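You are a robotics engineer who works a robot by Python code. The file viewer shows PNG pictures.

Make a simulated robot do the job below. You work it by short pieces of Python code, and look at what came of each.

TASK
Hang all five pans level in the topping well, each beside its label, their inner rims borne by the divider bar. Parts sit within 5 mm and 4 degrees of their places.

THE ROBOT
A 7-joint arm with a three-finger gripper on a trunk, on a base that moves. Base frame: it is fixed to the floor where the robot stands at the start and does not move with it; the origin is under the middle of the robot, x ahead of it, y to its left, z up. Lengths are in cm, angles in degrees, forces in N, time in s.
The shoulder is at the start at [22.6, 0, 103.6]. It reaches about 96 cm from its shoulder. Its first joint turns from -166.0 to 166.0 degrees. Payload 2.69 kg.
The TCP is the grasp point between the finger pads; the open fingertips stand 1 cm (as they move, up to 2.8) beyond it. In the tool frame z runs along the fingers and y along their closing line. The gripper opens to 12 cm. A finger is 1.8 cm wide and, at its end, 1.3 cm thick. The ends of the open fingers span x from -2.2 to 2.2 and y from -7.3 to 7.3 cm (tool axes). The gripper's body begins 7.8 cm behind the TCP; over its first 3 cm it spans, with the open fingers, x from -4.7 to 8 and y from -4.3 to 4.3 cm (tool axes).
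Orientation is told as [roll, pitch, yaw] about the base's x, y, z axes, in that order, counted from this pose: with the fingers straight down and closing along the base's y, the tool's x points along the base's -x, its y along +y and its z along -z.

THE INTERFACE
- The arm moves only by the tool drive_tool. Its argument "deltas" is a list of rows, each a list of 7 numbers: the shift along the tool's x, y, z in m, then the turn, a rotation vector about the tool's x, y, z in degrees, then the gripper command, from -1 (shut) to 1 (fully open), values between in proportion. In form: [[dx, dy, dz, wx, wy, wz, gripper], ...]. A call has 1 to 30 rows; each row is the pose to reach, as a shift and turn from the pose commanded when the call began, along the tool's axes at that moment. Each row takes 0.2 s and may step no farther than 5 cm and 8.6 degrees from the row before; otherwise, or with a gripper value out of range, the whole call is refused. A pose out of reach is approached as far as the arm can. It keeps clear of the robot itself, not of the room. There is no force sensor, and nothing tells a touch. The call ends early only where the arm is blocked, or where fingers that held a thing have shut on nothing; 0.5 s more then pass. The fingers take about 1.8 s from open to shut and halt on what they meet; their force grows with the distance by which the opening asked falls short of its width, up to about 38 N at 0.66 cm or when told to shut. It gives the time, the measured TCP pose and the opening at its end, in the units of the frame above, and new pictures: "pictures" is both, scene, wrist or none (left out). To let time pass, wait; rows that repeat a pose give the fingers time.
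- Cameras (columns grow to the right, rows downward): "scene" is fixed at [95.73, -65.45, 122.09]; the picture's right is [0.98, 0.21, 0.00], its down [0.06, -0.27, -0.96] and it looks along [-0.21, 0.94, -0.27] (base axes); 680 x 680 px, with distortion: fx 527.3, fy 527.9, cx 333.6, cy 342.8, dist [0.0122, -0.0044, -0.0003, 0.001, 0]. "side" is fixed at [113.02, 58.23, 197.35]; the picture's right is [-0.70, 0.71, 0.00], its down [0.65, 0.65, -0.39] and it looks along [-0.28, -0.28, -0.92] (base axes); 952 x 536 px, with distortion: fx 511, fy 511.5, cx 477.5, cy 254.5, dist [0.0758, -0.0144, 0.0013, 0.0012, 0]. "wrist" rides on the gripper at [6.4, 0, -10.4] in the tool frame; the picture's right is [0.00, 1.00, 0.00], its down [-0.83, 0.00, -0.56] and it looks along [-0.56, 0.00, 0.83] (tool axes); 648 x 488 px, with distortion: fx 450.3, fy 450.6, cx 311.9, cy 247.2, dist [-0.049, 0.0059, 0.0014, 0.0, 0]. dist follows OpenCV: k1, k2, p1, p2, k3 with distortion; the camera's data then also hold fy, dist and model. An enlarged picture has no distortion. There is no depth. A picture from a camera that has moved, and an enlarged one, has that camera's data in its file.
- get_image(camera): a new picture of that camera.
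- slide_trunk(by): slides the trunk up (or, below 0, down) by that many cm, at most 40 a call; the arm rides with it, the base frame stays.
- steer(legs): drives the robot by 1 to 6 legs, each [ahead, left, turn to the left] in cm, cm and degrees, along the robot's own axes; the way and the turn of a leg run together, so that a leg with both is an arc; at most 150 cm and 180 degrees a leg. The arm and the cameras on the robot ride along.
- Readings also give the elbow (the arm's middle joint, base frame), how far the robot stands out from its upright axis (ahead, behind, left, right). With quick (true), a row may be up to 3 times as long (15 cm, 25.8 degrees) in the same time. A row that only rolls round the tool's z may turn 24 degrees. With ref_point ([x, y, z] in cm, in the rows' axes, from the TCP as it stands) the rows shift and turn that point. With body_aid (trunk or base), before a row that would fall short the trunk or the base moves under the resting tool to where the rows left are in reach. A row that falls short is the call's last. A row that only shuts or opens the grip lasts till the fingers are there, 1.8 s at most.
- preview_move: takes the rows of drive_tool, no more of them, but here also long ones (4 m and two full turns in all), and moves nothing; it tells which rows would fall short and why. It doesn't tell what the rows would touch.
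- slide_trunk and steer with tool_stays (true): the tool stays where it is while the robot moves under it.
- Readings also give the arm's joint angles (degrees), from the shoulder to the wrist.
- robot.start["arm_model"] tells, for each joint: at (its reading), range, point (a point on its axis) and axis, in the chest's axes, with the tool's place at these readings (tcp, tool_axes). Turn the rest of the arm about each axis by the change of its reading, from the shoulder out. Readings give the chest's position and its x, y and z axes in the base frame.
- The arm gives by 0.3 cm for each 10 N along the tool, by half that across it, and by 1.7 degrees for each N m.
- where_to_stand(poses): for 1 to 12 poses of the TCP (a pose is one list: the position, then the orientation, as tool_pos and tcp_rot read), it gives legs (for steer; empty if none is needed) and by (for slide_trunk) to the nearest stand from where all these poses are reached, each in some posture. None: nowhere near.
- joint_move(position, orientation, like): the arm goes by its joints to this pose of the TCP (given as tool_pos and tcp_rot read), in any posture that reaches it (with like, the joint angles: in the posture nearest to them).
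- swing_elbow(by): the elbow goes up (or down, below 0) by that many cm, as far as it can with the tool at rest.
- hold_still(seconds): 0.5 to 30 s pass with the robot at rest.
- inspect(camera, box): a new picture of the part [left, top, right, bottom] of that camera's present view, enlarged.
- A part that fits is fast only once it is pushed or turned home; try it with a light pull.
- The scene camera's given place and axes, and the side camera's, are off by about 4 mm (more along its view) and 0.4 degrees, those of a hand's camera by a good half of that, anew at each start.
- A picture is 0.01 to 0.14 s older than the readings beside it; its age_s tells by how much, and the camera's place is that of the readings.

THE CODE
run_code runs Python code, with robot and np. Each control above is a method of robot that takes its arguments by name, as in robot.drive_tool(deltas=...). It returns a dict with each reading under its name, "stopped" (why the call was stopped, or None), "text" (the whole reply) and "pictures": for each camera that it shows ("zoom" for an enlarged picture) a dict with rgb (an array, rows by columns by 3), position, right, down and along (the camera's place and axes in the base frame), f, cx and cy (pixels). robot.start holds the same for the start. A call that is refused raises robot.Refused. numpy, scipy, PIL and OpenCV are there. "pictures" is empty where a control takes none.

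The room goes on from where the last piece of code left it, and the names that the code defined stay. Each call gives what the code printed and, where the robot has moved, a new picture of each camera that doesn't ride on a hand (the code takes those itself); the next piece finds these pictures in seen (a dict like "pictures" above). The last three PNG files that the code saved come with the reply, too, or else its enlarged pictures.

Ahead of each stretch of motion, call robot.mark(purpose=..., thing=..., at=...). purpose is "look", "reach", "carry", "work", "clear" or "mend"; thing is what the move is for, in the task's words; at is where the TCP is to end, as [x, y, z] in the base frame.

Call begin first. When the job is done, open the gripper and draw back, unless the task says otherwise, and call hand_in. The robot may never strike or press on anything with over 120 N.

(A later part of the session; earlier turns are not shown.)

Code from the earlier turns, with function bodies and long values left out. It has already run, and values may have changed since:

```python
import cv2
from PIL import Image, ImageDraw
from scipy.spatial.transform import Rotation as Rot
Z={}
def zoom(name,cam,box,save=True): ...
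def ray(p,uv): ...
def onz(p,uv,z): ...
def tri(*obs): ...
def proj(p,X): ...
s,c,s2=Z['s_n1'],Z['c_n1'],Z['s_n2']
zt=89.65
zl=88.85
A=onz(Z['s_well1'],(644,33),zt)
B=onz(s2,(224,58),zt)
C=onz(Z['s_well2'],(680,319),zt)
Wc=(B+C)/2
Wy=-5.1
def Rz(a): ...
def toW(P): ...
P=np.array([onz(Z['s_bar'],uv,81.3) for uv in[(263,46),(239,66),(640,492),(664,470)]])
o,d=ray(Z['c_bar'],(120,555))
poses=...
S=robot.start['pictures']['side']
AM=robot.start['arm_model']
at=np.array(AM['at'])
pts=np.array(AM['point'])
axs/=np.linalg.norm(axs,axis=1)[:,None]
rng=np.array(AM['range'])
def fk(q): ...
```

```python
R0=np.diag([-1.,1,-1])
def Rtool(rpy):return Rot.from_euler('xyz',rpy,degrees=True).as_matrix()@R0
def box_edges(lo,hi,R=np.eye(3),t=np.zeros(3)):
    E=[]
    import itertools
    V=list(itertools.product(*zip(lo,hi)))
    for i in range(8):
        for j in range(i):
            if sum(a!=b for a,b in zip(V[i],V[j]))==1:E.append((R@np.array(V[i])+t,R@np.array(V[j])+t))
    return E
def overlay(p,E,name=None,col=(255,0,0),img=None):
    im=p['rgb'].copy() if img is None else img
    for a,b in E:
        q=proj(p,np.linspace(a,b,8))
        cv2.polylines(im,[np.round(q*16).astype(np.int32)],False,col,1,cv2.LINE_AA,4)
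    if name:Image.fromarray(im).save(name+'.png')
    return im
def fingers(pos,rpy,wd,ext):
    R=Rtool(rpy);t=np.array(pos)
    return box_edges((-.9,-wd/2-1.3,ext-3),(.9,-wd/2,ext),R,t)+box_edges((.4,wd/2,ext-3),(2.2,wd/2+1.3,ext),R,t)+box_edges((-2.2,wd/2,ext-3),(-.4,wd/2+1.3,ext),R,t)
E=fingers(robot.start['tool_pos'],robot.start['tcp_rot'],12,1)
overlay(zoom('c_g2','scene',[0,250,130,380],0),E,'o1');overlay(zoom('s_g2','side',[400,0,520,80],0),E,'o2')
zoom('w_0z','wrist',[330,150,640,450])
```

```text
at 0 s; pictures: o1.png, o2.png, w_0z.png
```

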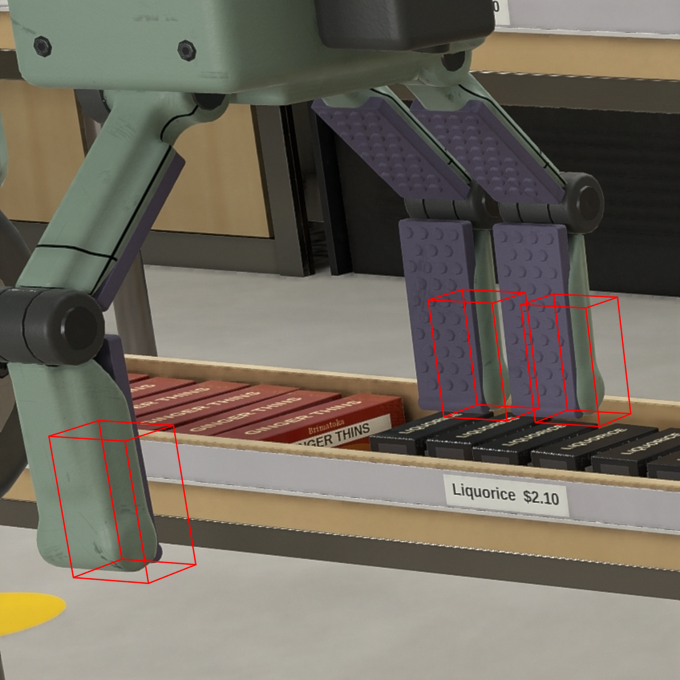

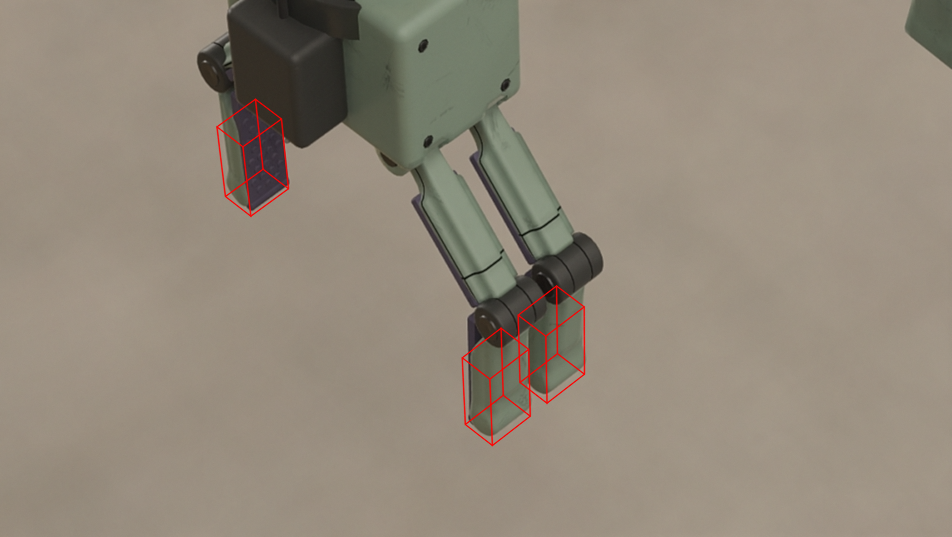

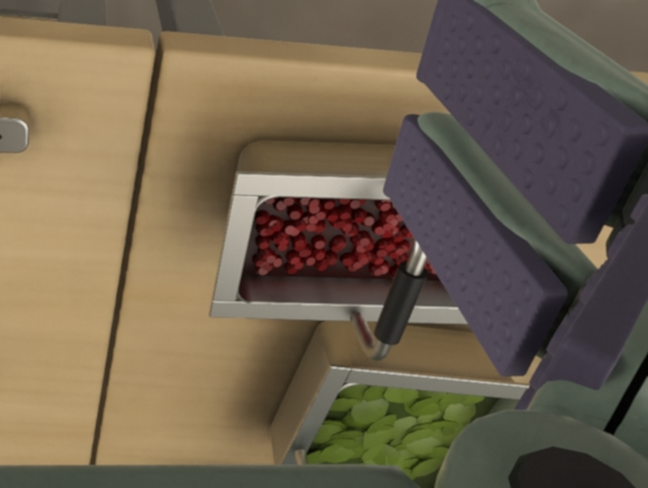

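```python
np.set_printoptions(precision=4,suppress=True)
for n in['w0','w_0z']:print({a:b for a,b in Z[n].items() if a!='rgb'})
r=robot.get_image(camera='wrist');print(r['text']);print(r.keys())
np.set_printoptions(precision=2,suppress=True)
for uv in[(236,174),(210,316),(331,367)]:print(onz(Z['w_0z'],uv,86.5))
print(robot.preview_move(deltas=[[0,0,0,0,0,95,1]])['text'])
```

```text
{'position': array([ 45.3 , -12.45, 116.2 ]), 'right': array([-0.0047,  1.    ,  0.0005]), 'down': array([0.8314, 0.0036, 0.5557]), 'along': array([ 0.5557,  0.0029, -0.8314]), 'f': 450.3, 'cx': 311.9, 'cy': 247.2, 'fy': 450.6, 'dist': array([-0.049 ,  0.0059,  0.0014,  0.    ,  0.    ]), 'model': 'radial', 'age_s': 0.02}
{'position': array([ 45.3 , -12.45, 116.2 ]), 'right': array([-0.0047,  1.    ,  0.0005]), 'down': array([0.8314, 0.0036, 0.5557]), 'along': array([ 0.5557,  0.0029, -0.8314]), 'f': 709.4, 'cx': 88.9, 'cy': 158.1, 'age_s': 0.02}
taken
dict_keys(['stopped', 'text', 'taken', 'pictures'])
[66.1  -4.82 86.5 ]
[76.36 -5.13 86.5 ]
[80.84  2.91 86.5 ]
every row is in reach
at 0 s; pictures: scene, side
```

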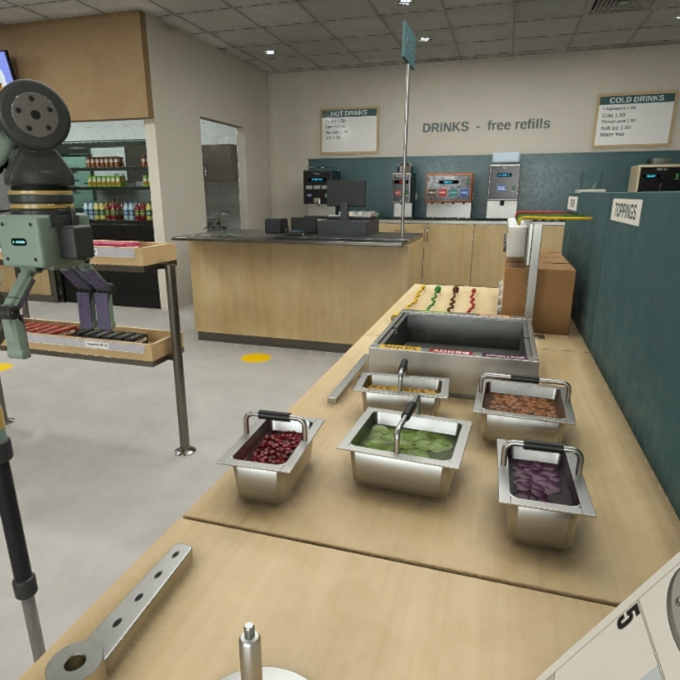

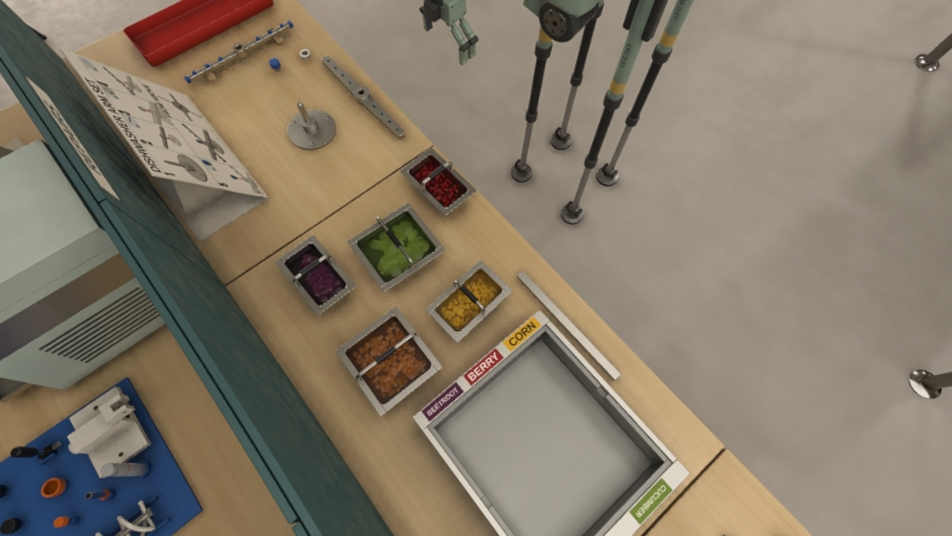

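```python
from scipy.optimize import least_squares
def ik(pos,yaw,chest,q0):
    Rt=Rtool([0,0,yaw]);pt=np.array(pos)-chest
    mid=rng.mean(1);half=(rng[:,1]-rng[:,0])/2
    def f(q):
        p,R,P,_=fk(q)
        return np.r_[(p-pt)*10,Rot.from_matrix(R@Rt.T).as_rotvec()*570,((q-mid)/half)**4*1.0,(q-q0)*0.002]
    s=least_squares(f,np.clip(q0,rng[:,0]+.1,rng[:,1]-.1),bounds=(rng[:,0],rng[:,1]))
    return s.x,np.abs(s.fun[:6]).max()/10,fk(s.x)[2][3]+chest
seq1=[('bar^',[75.4,50.2,96],-95),('bar',[75.4,50.2,83],-95),('barP',[99.3,63.8,91],-185),('corn',[88.5,31.4,91.6],-91),('corn^',[88.5,31.4,104],-91),('cornP^',[87.7,56,104],-185),('cornP',[87.7,56,94],-185),('berry',[71.8,3.6,91.6],-183),('berry^',[71.8,3.6,106],-183),('berryP^',[98.5,55,107],-185),('cuc',[91.1,9.6,91.6],-98),('cucP^',[92,73.3,108],-185)]
seq2=[('onion',[110.1,28.5,91.6],-187),('onion^',[110.1,28.5,107],-187),('onionP^',[108.2,71.9,108],-185),('onionP',[108.2,71.9,94],-185),('beet',[109,1.6,91.6],-184),('beet^',[109,1.6,104],-184),('beetP^',[109.3,54,107],-185)]
for st,seq in[((22,42),seq1),((36,42),seq1[2:]+seq2)]:
    ch=np.array([st[0]+12.6,st[1],103.55]);q=at.copy();print(st)
    for n,p,y in seq:
        q,e,el=ik(p,y,ch,q);print('%8s'%n,q.round(0),round(e,2),el.round(0))
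```

```text
(22, 42)
    bar^ [ 56. 106. -67. 132. -63.  95.  -4.] 0.0 [ 67.  15. 115.]
     bar [ 55.  98. -87. 139. -83.  86.  -1.] 0.0 [ 68.  15. 109.]
    barP [ 19. 103. -89.  79. -78.  93.  66.] 0.0 [ 79.  34. 112.]
    corn [ 71. 103. -81. 111. -75.  93. -47.] 0.0 [ 59.  10. 112.]
   corn^ [ 69. 111. -71. 101. -65. 103. -50.] 0.0 [ 59.  12. 118.]
  cornP^ [ 38. 112. -71. 101. -65. 103.  75.] 0.0 [ 73.  24. 118.]
   cornP [ 39. 105. -79. 109. -72.  95.  77.] 0.0 [ 74.  23. 113.]
   berry [110. 103. -82. 107. -75.  93.   2.] 0.0 [ 36.   8. 112.]
  berry^ [108. 113. -71.  95. -65. 105.  -2.] 0.0 [ 38.  10. 119.]
 berryP^ [ 28. 114. -78.  74. -69. 107.  57.] 0.0 [ 75.  30. 119.]
     cuc [ 78. 103. -87.  85. -77.  94. -75.] 0.0 [ 55.   8. 112.]
   cucP^ [  5. 115. -79.  69. -69. 108.  75.] 0.0 [ 77.  43. 119.]
(36, 42)
    barP [ -15.   90.  -47.  147.  -50.  115. -172.] 37.01 [ 93.  54. 106.]
    corn [ -54.  112.   76.  136.   65.   84. -172.] 0.0 [ 81.  67. 118.]
   corn^ [ -55.  117.   60.  124.   51.   97. -168.] 0.0 [ 79.  66. 121.]
  cornP^ [-95. 110.  58. 124.  55. 103. -33.] 0.0 [ 59.  75. 118.]
   cornP [-96. 104.  70. 133.  66.  94. -35.] 0.0 [ 58.  77. 113.]
   berry [   9.  104.   79.  120.   73.   92. -127.] 0.0 [ 92.  33. 113.]
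  berry^ [  10.  113.   65.  108.   60.  104. -124.] 0.0 [ 90.  33. 119.]
 berryP^ [-77. 113.  66. 104.  61. 106. -32.] 0.0 [ 69.  73. 119.]
     cuc [ -12.  124.   97.  109.   59.   74. -172.] 0.4 [ 89.  45. 123.]
   cucP^ [-97. 114.  69.  95.  63. 107.  -2.] 0.0 [ 58.  74. 119.]
   onion [-33. 103.  86.  93.  76.  94. -54.] 0.0 [ 90.  58. 112.]
  onion^ [-30. 114.  76.  80.  68. 107. -50.] 0.0 [ 89.  55. 119.]
 onionP^ [-68. 115.  80.  66.  70. 108.   2.] 0.0 [ 74.  71. 119.]
  onionP [-73. 105.  86.  80.  76.  96.  -4.] 0.0 [ 72.  74. 113.]
    beet [  8. 103.  92.  61.  78.  95. -65.] 0.0 [ 93.  34. 111.]
   beet^ [ 14. 112.  89.  47.  74. 105. -59.] 0.0 [ 90.  31. 117.]
  beetP^ [-59. 114.  75.  83.  67. 107. -25.] 0.0 [ 78.  68. 119.]
at 0 s; pictures: none, as the robot has not moved
```

```python
from scipy.interpolate import PchipInterpolator
ST=dict(robot.start)
def upd(r,show=True):
    for k in r:
        if k!='pictures':ST[k]=r[k]
    if show:print('t',r.get('clock'),'pos',r.get('tool_pos'),'rot',r.get('tcp_rot'),'w',r.get('width'),'q',r.get('joint angles'),'el',r.get('elbow'),'stopped',r['stopped'])
    return r
robot.mark(purpose='reach',thing='divider bar',at=[75.4,50.2,83.1])
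r=upd(robot.steer(legs=[[22,42,0]]));print(r['text'])
w=robot.get_image(camera='wrist')['pictures']['wrist']; Z['w1']=w; Image.fromarray(w['rgb']).save('w1.png')
print({a:b for a,b in w.items() if a!='rgb'})
```

```text
t 3.8 pos [73.38, 29.07, 105.92] rot [0.0, 0.1, 0.3] w 11.99 q [84.9, 100.4, -50.8, 122.7, -57.4, 115.2, -131.0] el [50.33, 6.56, 112.29] stopped None
clock: 3.8
tool_pos: [73.38, 29.07, 105.92]
tcp_rot: [0.0, 0.1, 0.3]
width: 11.99
joint angles: [84.9, 100.4, -50.8, 122.7, -57.4, 115.2, -131.0]
elbow: [50.33, 6.56, 112.29]
trunk travel left (down, up): [-61.3, 0.0]
robot x, y, heading: [21.75, 41.64, 0.1]
stands out: [56.7, 30.6, 30.6, 41.6]
chest position: [34.42, 41.22, 103.72]
chest axes: [[1.0, 0.0035, 0.0003], [-0.0035, 1.0, 0.0003], [-0.0003, -0.0003, 1.0]]
{'position': array([ 67.07,  29.01, 116.17]), 'right': array([-0.01,  1.  ,  0.  ]), 'down': array([0.83, 0.01, 0.56]), 'along': array([ 0.56,  0.01, -0.83]), 'f': 450.3, 'cx': 311.9, 'cy': 247.2, 'fy': 450.6, 'dist': array([-0.05,  0.01,  0.  ,  0.  ,  0.  ]), 'model': 'radial', 'age_s': 0.044}
at 4 s; pictures: scene, side, w1.png
```

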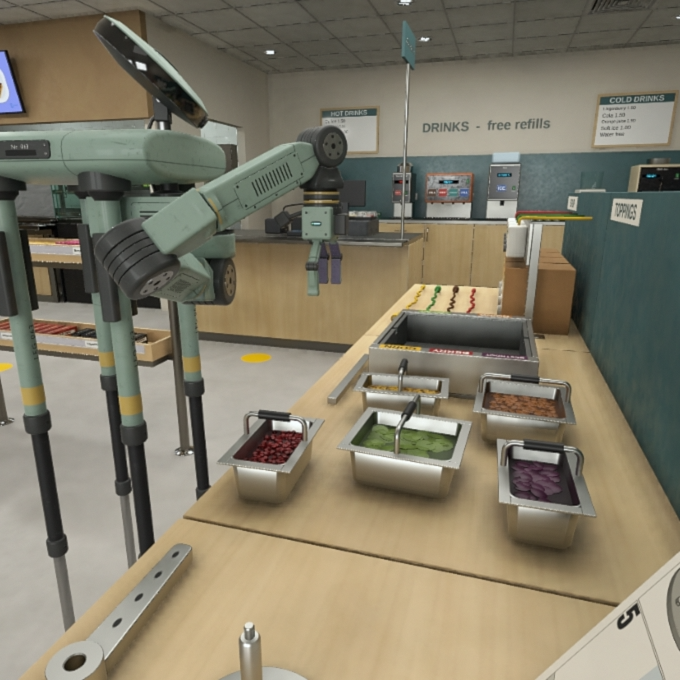

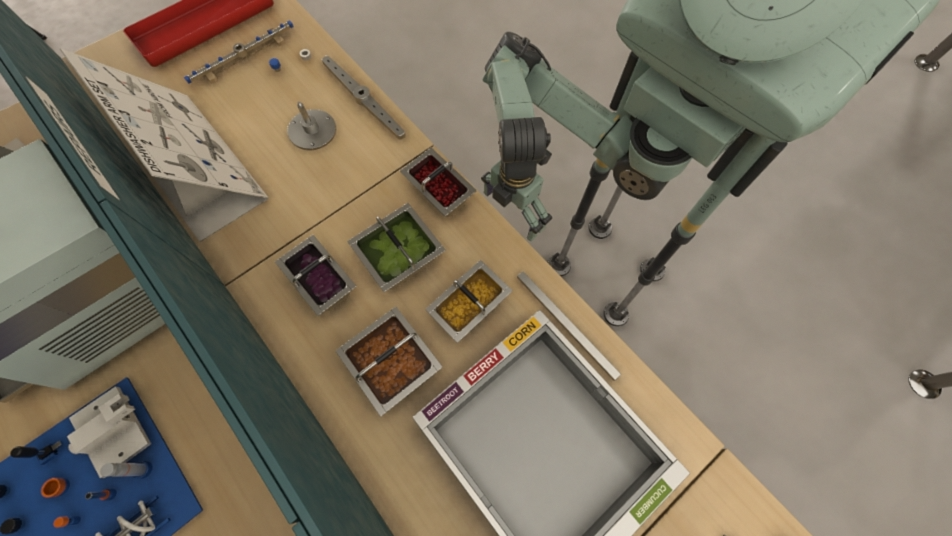

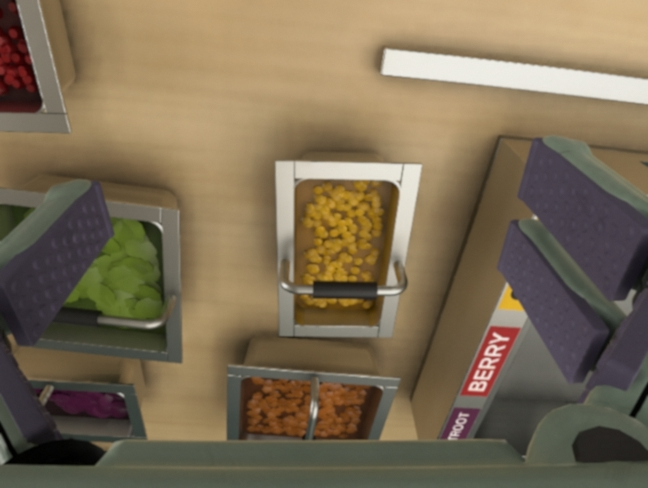

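```python
w=Z['w1']
for n,uv,z,sd in[('corn',(275.5,161),86.5,('s_p3',(658,15))),('corn',(278,337),86.5,('s_p3',(476,178))),('corn',(394,337.5),86.5,('s_p3',(581,286))),('corn',(422,164),86.5,('s_p3',(761,117))),('berry',(70,132),86.5,('s_p1',(573,263))),('cuc',(180,209),86.5,('s_p1',(576,374))),('cuc',(182,362),86.5,('s_p1',(374,510))),('onion',(228,365),86.5,('s_p3',(381,168))),('onion',(400,378),86.5,('s_p3',(532,368))),('bar',(384,48),81.4,('s_bar',(263,46))),('bar',(381,74),81.4,('s_bar',(239,66)))]:
    print(n,onz(w,uv,z),onz(Z[sd[0]],sd[1],z),tri((w,uv),(Z[sd[0]],sd[1])))
E=fingers(ST['tool_pos'],ST['tcp_rot'],12,1)
overlay(zoom('c_g3','scene',[275,210,370,305],0),E,'o1');overlay(zoom('s_g3','side',[465,160,575,245],0),E,'o2');
```

```text
corn [79.63 26.59 86.5 ] [79.67 26.36 86.5 ] (array([79.65, 26.48, 86.53]), [0.11, 0.11])
corn [96.81 26.2  86.5 ] [97.1  25.97 86.5 ] (array([97.06, 26.05, 86.31]), [0.14, 0.14])
corn [96.81 36.85 86.5 ] [97.3  36.46 86.5 ] (array([97.17, 36.67, 86.27]), [0.27, 0.27])
corn [79.75 36.96 86.5 ] [80.11 36.87 86.5 ] (array([79.95, 36.92, 86.2 ]), [0.14, 0.14])
berry [77.51 12.52 86.5 ] [77.61 12.13 86.5 ] (array([77.59, 12.21, 86.27]), [0.16, 0.16])
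cuc [83.52 19.25 86.5 ] [83.73 18.8  86.5 ] (array([83.69, 18.95, 86.29]), [0.22, 0.22])
cuc [100.27  16.83  86.5 ] [100.9   16.22  86.5 ] (array([100.87,  16.35,  86.06]), [0.28, 0.28])
onion [100.63  21.24  86.5 ] [101.21  20.79  86.5 ] (array([101.16,  20.9 ,  86.11]), [0.23, 0.23])
onion [102.39  38.08  86.5 ] [103.38  38.07  86.5 ] (array([103.26,  38.12,  85.84]), [0.18, 0.18])
bar [72.93 34.31 81.4 ] [73.09 34.29 81.4 ] (array([72.99, 34.3 , 81.22]), [0.06, 0.06])
bar [74.76 34.26 81.4 ] [74.99 34.14 81.4 ] (array([74.86, 34.19, 81.2 ]), [0.11, 0.11])
at 4 s; pictures: o1.png, o2.png
```

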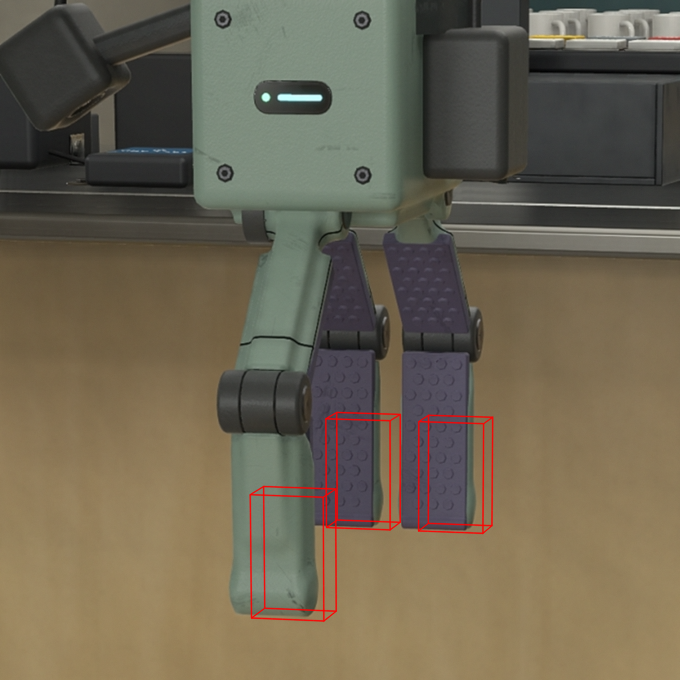

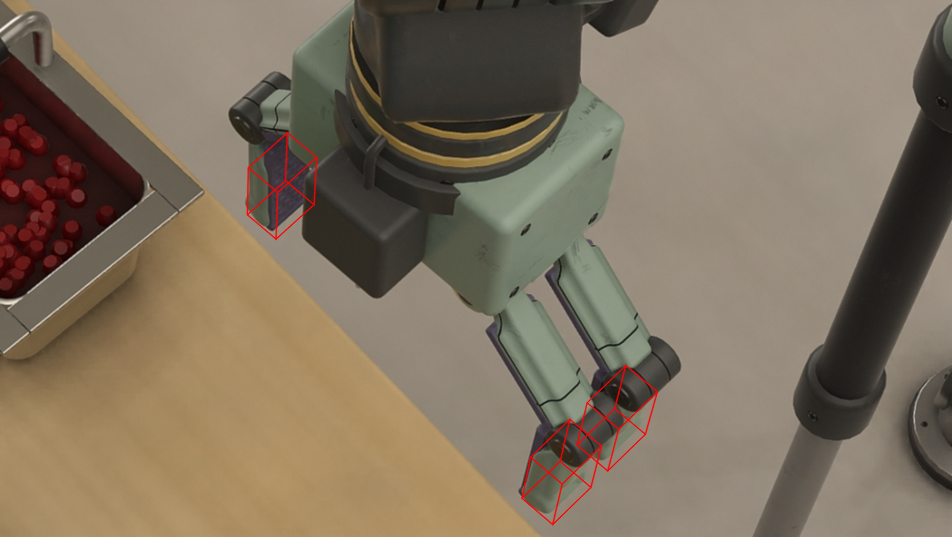

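```python
def G(w):return float(np.clip(w/6-1,-1,1))
GR=[1.0]
def rounded(W,rad):
    W=[np.array(x,float) for x in W];out=[W[0]]
    for i in range(1,len(W)-1):
        a,b,c=W[i-1],W[i],W[i+1]
        la=np.linalg.norm((b-a)[:3]);lc=np.linalg.norm((c-b)[:3])
        ra,rc=rad[i-1] if np.ndim(rad) else (rad,rad)
        p0=b+(a-b)*min(ra/la,0.5 if i>1 else 1);p2=b+(c-b)*min(rc/lc,0.5 if i<len(W)-2 else 1)
        for t in np.linspace(0,1,20):out.append((1-t)**2*p0+2*t*(1-t)*b+t*t*p2)
    out.append(W[-1]);return np.array(out)
def plan(W,v=4.0,wv=7.5,rad=5,acc=3,dec=4,nmin=2):
    p0=np.array(ST['tool_pos']);y0=ST['tcp_rot'][2]
    if y0>90:y0-=360
    P=rounded([np.r_[p0,y0]]+list(W),rad);d=np.diff(P,axis=0)
    s=np.r_[0,np.cumsum(np.maximum(np.linalg.norm(d[:,:3],axis=1)/v,np.abs(d[:,3])/wv)+1e-9)]
    for n in range(nmin,60):
        k=np.arange(n);sp=np.minimum(1,np.minimum((k+.7)/acc,(n-k-.4)/dec))
        if sp.sum()>=s[-1]:break
    u=np.cumsum(sp)/sp.sum()*s[-1]
    return np.array([np.interp(u,s,P[:,j]) for j in range(4)]).T
def torows(T,grip=None,gspan=(0,1),rot0=None):
    p0=np.array(ST['tool_pos']);Rs=Rtool([0,0,ST['tcp_rot'][2]] if rot0 is None else rot0);rows=[];n=len(T)
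    g0=GR[0];g1=g0 if grip is None else grip
    for i,t in enumerate(T):
        a=np.clip(((i+1)/n-gspan[0])/(gspan[1]-gspan[0]),0,1)
        rows.append([*(Rs.T@(t[:3]-p0)/100),*np.degrees(Rot.from_matrix(Rs.T@Rtool([0,0,t[3]])).as_rotvec()),g0+(g1-g0)*a])
    return [[float(x) for x in r] for r in rows]
LOG=[]
def drive(rows,show=True):
    r=robot.drive_tool(deltas=rows);GR[0]=rows[-1][6];upd(r,show);LOG.append({k:r[k] for k in r if k!='pictures'});return r
def wpic(name):
    w=robot.get_image(camera='wrist')['pictures']['wrist'];w['tool']=(list(ST['tool_pos']),list(ST['tcp_rot']),list(ST['joint angles']));Z[name]=w;Image.fromarray(w['rgb']).save(name+'.png');return w
T=plan([[75.45,50.25,97,-95.05],[75.45,50.25,90.5,-95.05]],rad=4,wv=8.2)
rows=torows(T,G(4.2),(0.1,0.7),rot0=[0,0,0.1]);print(len(rows));print(robot.preview_move(deltas=rows)['text'])
r=drive(rows);print(r['text'])
wpic('w2')
E=fingers(ST['tool_pos'],ST['tcp_rot'],ST['width'],2.8)
overlay(zoom('c_g4','scene',[305,300,410,405],0),E,'o1');overlay(zoom('s_g4','side',[495,260,655,390],0),E,'o2');
```

```text
16
every row is in reach
t 7.5 pos [75.39, 50.17, 90.29] rot [0.0, 0.1, -95.0] w 4.2 q [56.2, 108.1, -77.7, 135.5, -68.7, 85.3, -4.4] el [66.47, 15.21, 115.38] stopped None
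clock: 7.5
tool_pos: [75.39, 50.17, 90.29]
tcp_rot: [0.0, 0.1, -95.0]
width: 4.2
joint angles: [56.2, 108.1, -77.7, 135.5, -68.7, 85.3, -4.4]
elbow: [66.47, 15.21, 115.38]
joints allow a turn about the tool's z of: [180.0, -170.0]
trunk travel left (down, up): [-61.3, 0.0]
robot x, y, heading: [21.76, 41.68, 0.1]
stands out: [58.0, 30.6, 30.6, 33.1]
chest position: [34.46, 41.27, 103.7]
chest axes: [[1.0, 0.0036, 0.0001], [-0.0036, 1.0, 0.0], [-0.0001, 0.0, 1.0]]
at 7 s; pictures: scene, side, w2.png, o1.png, o2.png
```

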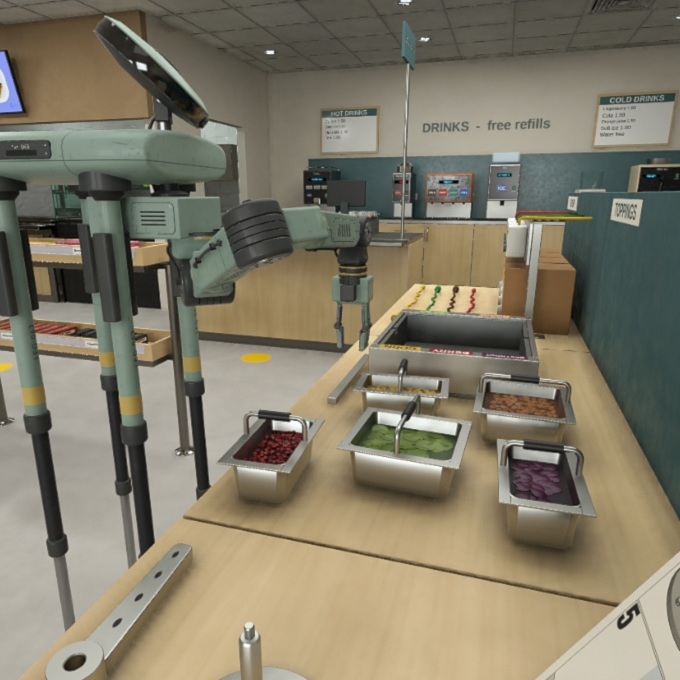

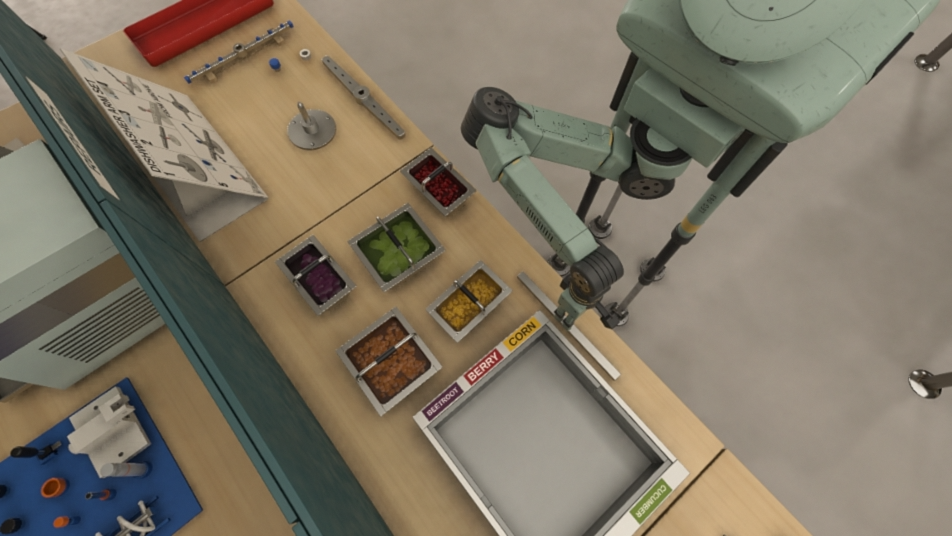

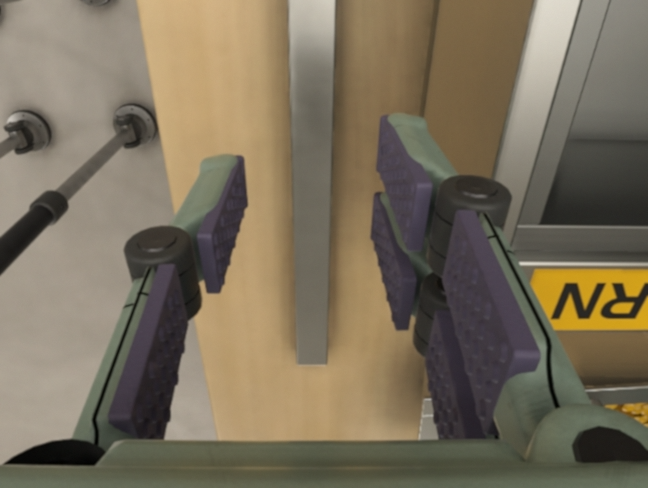

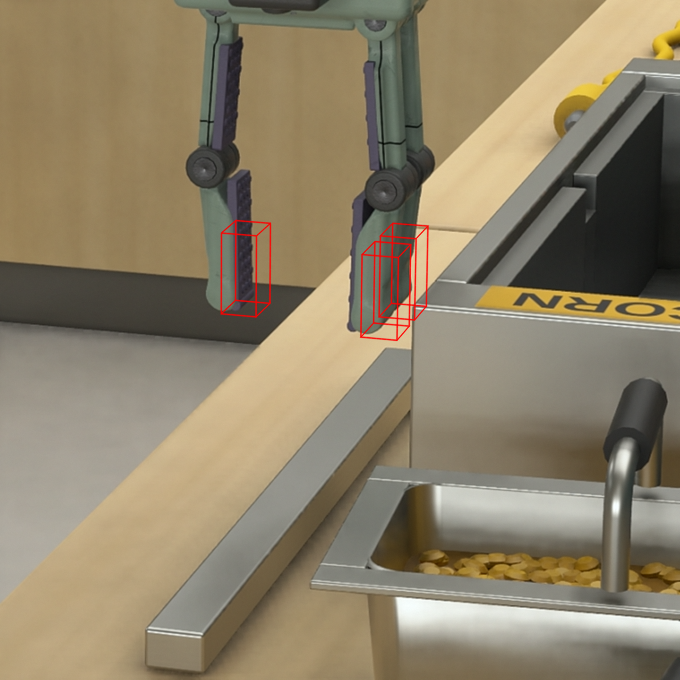

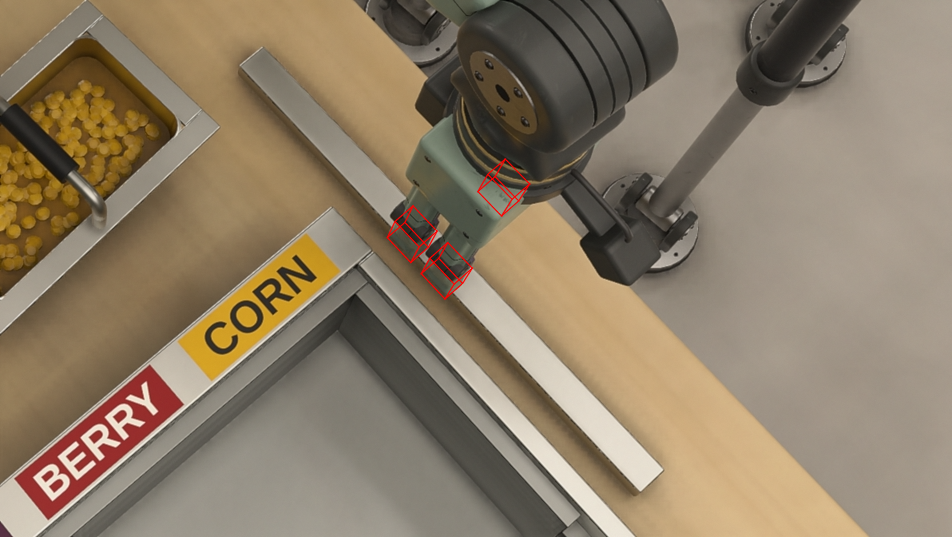

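```python
w=Z['w2']
for uv in[(299,365),(327.5,365),(289,5),(335,5)]:print(onz(w,uv,81.3))
T=plan([[75.45,50.25,83.05,-95.05]],v=2.5,acc=2,dec=3)
drive(torows(T))
drive([[0,0,0,0,0,0,-1]])
wpic('w3');zoom('c_g5','scene',[305,300,410,405]);
```

```text
[73.29 34.76 81.3 ]
[75.1  34.62 81.3 ]
[74.87 55.   81.3 ]
[76.65 54.86 81.3 ]
t 9.0 pos [75.39, 50.3, 84.03] rot [-1.2, 0.1, -94.9] w 4.28 q [54.3, 104.5, -88.3, 137.0, -77.5, 80.5, -3.1] el [67.66, 15.45, 112.8] stopped None
t 10.2 pos [75.42, 50.29, 83.97] rot [0.1, 0.0, -94.9] w 0.0 q [54.3, 104.8, -88.4, 137.8, -78.8, 80.1, -2.2] el [67.78, 15.24, 112.84] stopped None
at 10 s; pictures: scene, side, w3.png, c_g5.png
```

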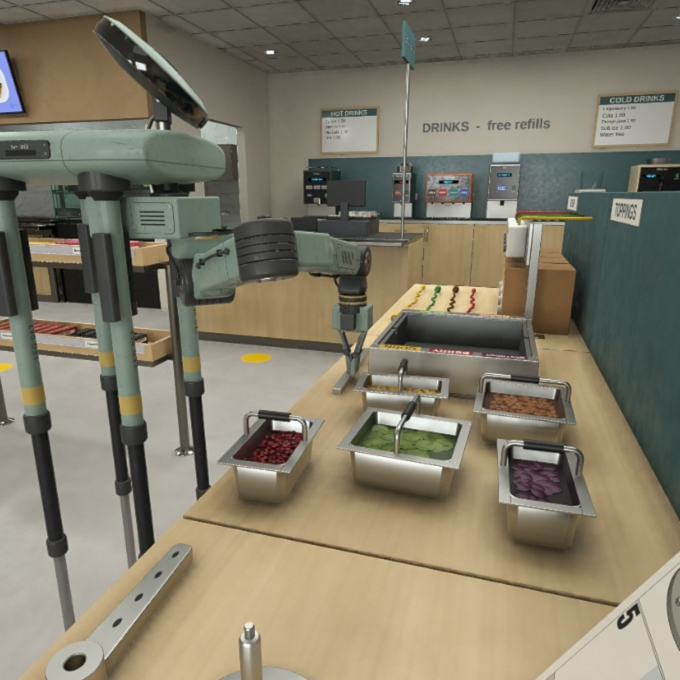

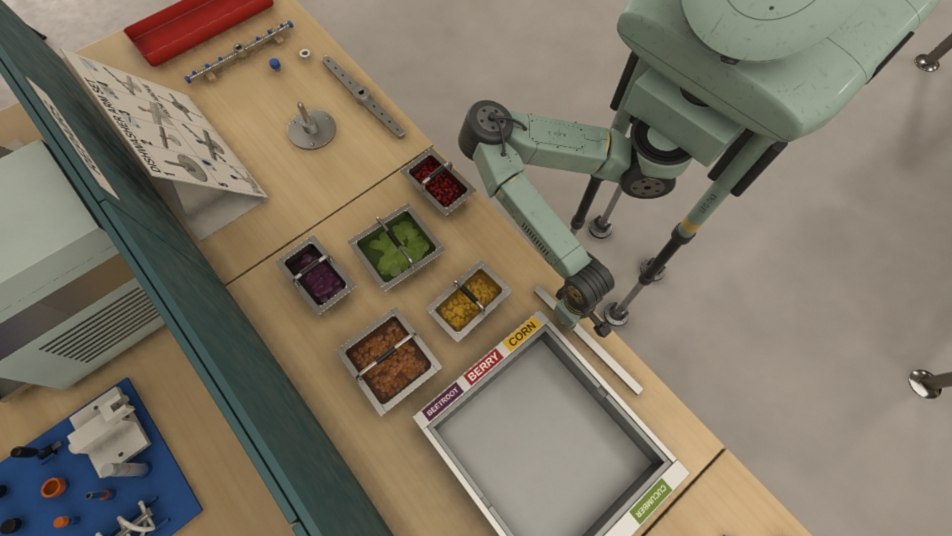

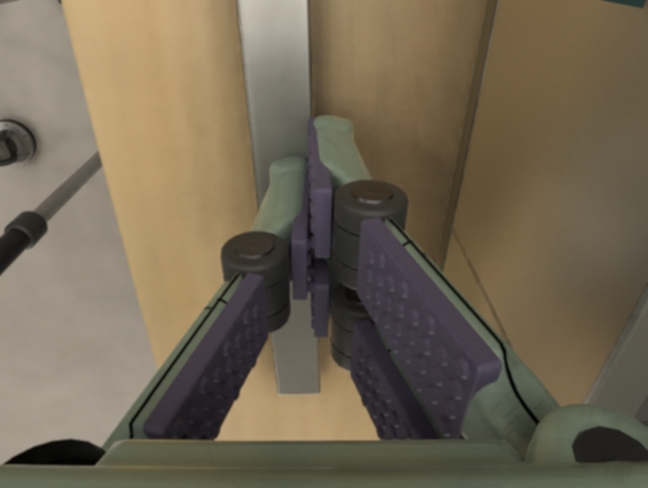

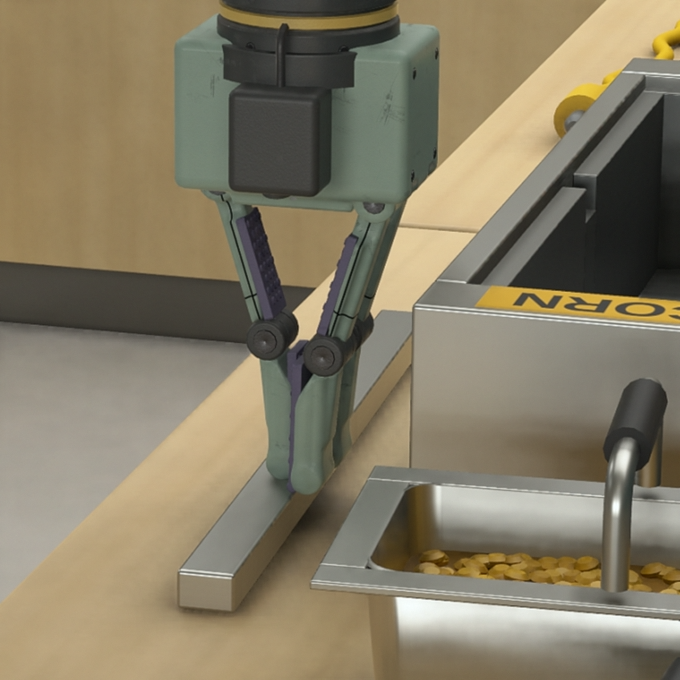

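```python
print(LOG[-2]['text']);print(LOG[-1]['text'])
zoom('s_bar2','side',[510,275,670,405]);zoom('s_all2','side',[260,130,540,430]);
```

```text
clock: 9.0
tool_pos: [75.39, 50.3, 84.03]
tcp_rot: [-1.2, 0.1, -94.9]
width: 4.28
joint angles: [54.3, 104.5, -88.3, 137.0, -77.5, 80.5, -3.1]
elbow: [67.66, 15.45, 112.8]
joints allow a turn about the tool's z of: [180.0, -170.0]
trunk travel left (down, up): [-61.3, 0.0]
robot x, y, heading: [21.76, 41.67, 0.1]
stands out: [58.2, 30.6, 30.6, 33.2]
chest position: [34.23, 41.37, 103.62]
chest axes: [[1.0, 0.0035, 0.0018], [-0.0035, 1.0, 0.0004], [-0.0018, -0.0004, 1.0]]
clock: 10.2
tool_pos: [75.42, 50.29, 83.97]
tcp_rot: [0.1, 0.0, -94.9]
width: 0.0
joint angles: [54.3, 104.8, -88.4, 137.8, -78.8, 80.1, -2.2]
elbow: [67.78, 15.24, 112.84]
joints allow a turn about the tool's z of: [180.0, -170.0]
trunk travel left (down, up): [-61.3, 0.0]
robot x, y, heading: [21.77, 41.68, 0.1]
stands out: [58.0, 30.6, 30.6, 33.2]
chest position: [34.27, 41.39, 103.59]
chest axes: [[1.0, 0.0036, 0.0015], [-0.0036, 1.0, 0.0002], [-0.0015, -0.0002, 1.0]]
at 10 s; pictures: s_bar2.png, s_all2.png
```

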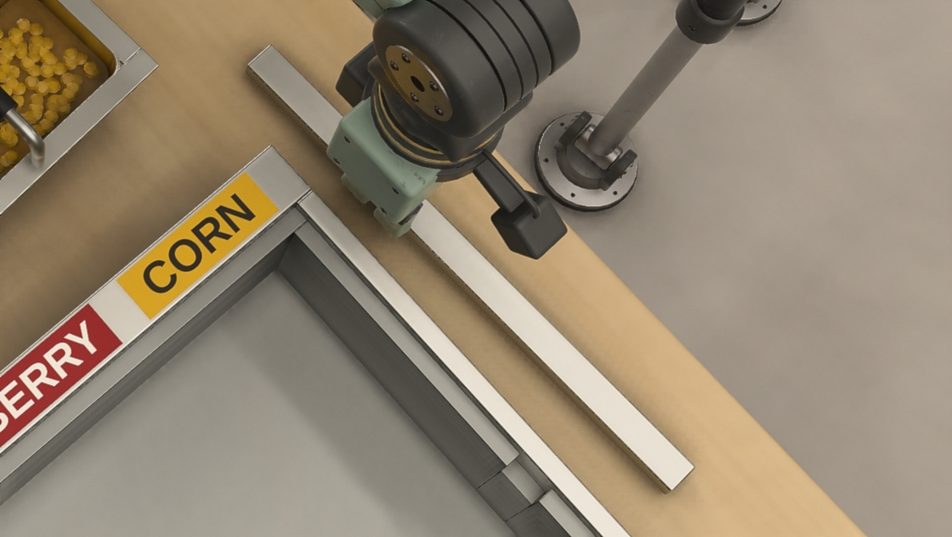

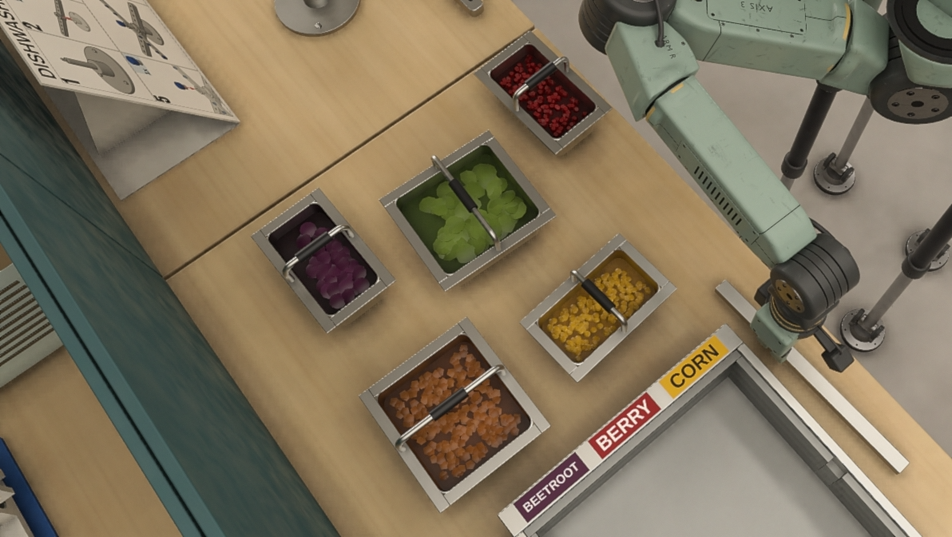

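```python
P=np.array([onz(Z['s_bar2'],uv,81.3) for uv in[(270.5,44),(247,65),(671,489),(695,467)]])
bc=P.mean(0);d=(P[2]+P[3]-P[0]-P[1])/2;ba=np.degrees(np.arctan2(d[1],d[0]));print(P,bc,ba,np.linalg.norm(d))
for uv in[(278,394),(320,394),(237,5),(309,5)]:print(onz(Z['w3'],uv,81.3))
tgt=[bc[0]+.1,bc[1]+.15]
robot.mark(purpose='mend',thing='divider bar',at=[float(tgt[0]),float(tgt[1]),83.05])
T=plan([[75.42,50.29,86.4,-94.9],[tgt[0],tgt[1],86.4,ba-180]],v=2,acc=1.5,dec=2,rad=1.2)
drive(torows(T,G(4.6),(0.2,0.7)))
wpic('w4');zoom('s_bar3','side',[510,275,670,405]);
```

```text
[[72.97 39.61 81.3 ]
 [74.88 39.51 81.3 ]
 [76.7  71.57 81.3 ]
 [74.88 71.78 81.3 ]] [74.86 55.62 81.3 ] 86.6820324345834 32.16956891150237
[73.19 40.26 81.3 ]
[75.06 40.12 81.3 ]
[73.98 55.68 81.3 ]
[75.85 55.52 81.3 ]
t 11.8 pos [75.02, 55.76, 85.62] rot [0.0, 0.1, -93.7] w 4.59 q [44.2, 106.9, -86.6, 134.7, -75.5, 80.5, 3.7] el [71.69, 20.16, 114.35] stopped None
at 12 s; pictures: scene, side, w4.png, s_bar3.png
```

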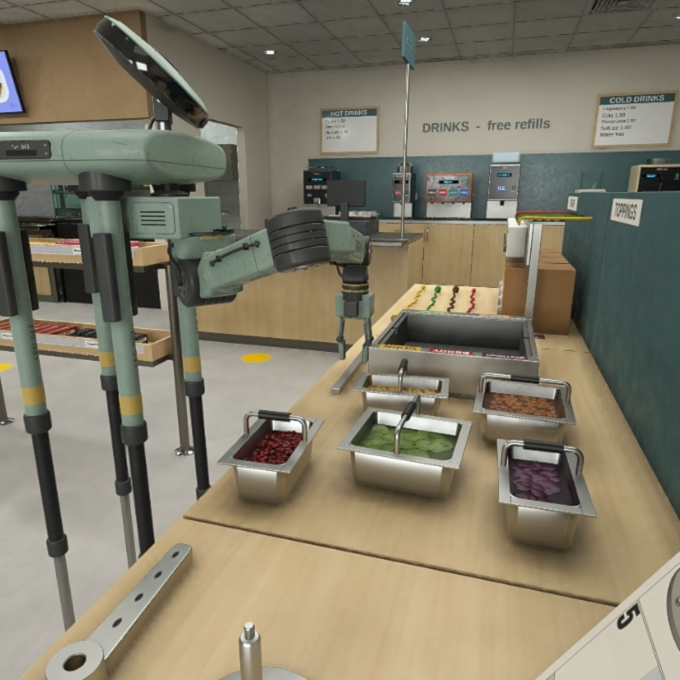

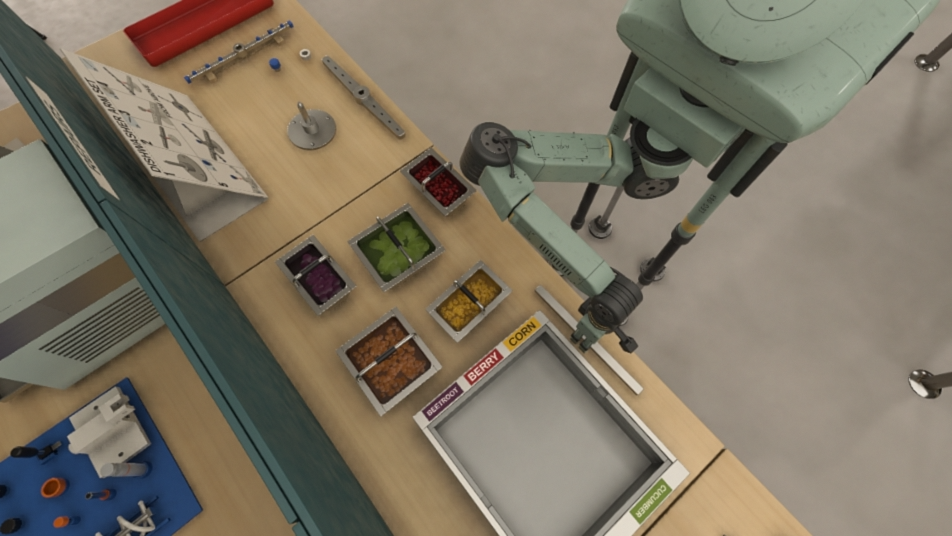

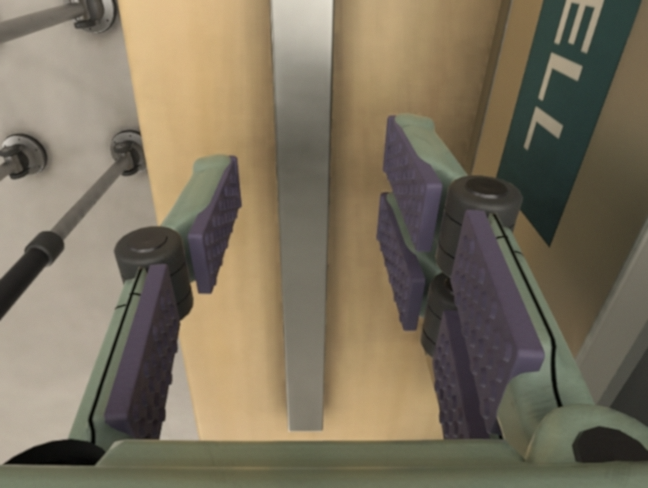

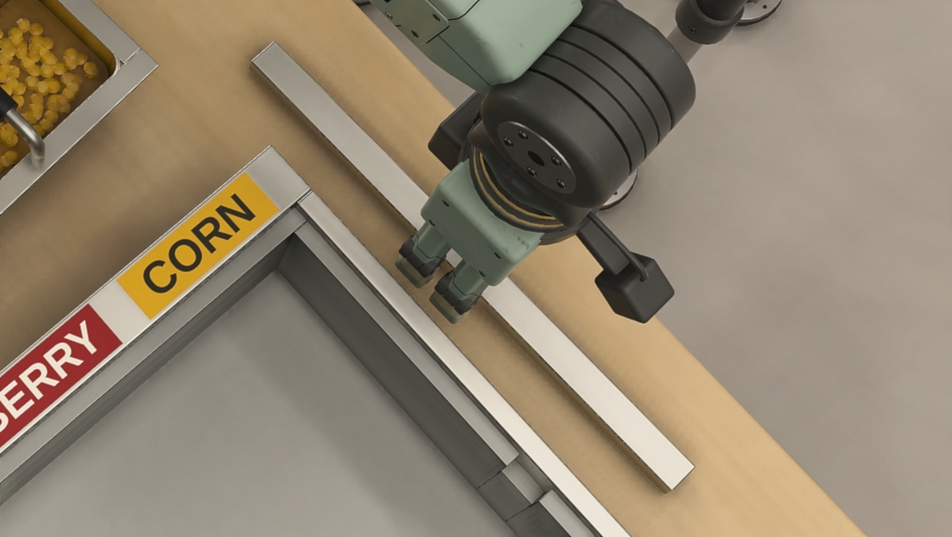

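```python
P=np.array([onz(Z['s_bar3'],uv,81.3) for uv in[(274,41),(250,62),(671,489),(695,467)]])
bc=P.mean(0);d=(P[2]+P[3]-P[0]-P[1])/2;ba=np.degrees(np.arctan2(d[1],d[0]));print(bc,ba)
robot.mark(purpose='mend',thing='divider bar',at=[74.8,55.72,83.0])
T=plan([[74.8,55.72,83.0,-93.6]],v=1.5,acc=1.5,dec=2)
drive(torows(T))
if ST['tool_pos'][2]<83.35:
    drive([[0,0,0,0,0,0,-1]])
wpic('w5');zoom('s_bar4','side',[510,275,670,405]);zoom('c_g6','scene',[305,300,410,405]);
```

```text
[74.72 55.62 81.3 ] 86.20390647467718
t 12.9 pos [74.93, 55.62, 82.84] rot [-0.1, -0.1, -93.3] w 4.59 q [43.5, 105.3, -91.0, 135.6, -79.7, 78.5, 4.3] el [72.31, 20.13, 113.39] stopped None
t 14.1 pos [74.92, 55.63, 82.87] rot [-0.1, -0.1, -93.3] w 1.99 q [43.5, 105.3, -91.0, 135.6, -79.7, 78.5, 4.3] el [72.31, 20.13, 113.39] stopped None
at 14 s; pictures: scene, side, w5.png, s_bar4.png, c_g6.png
```

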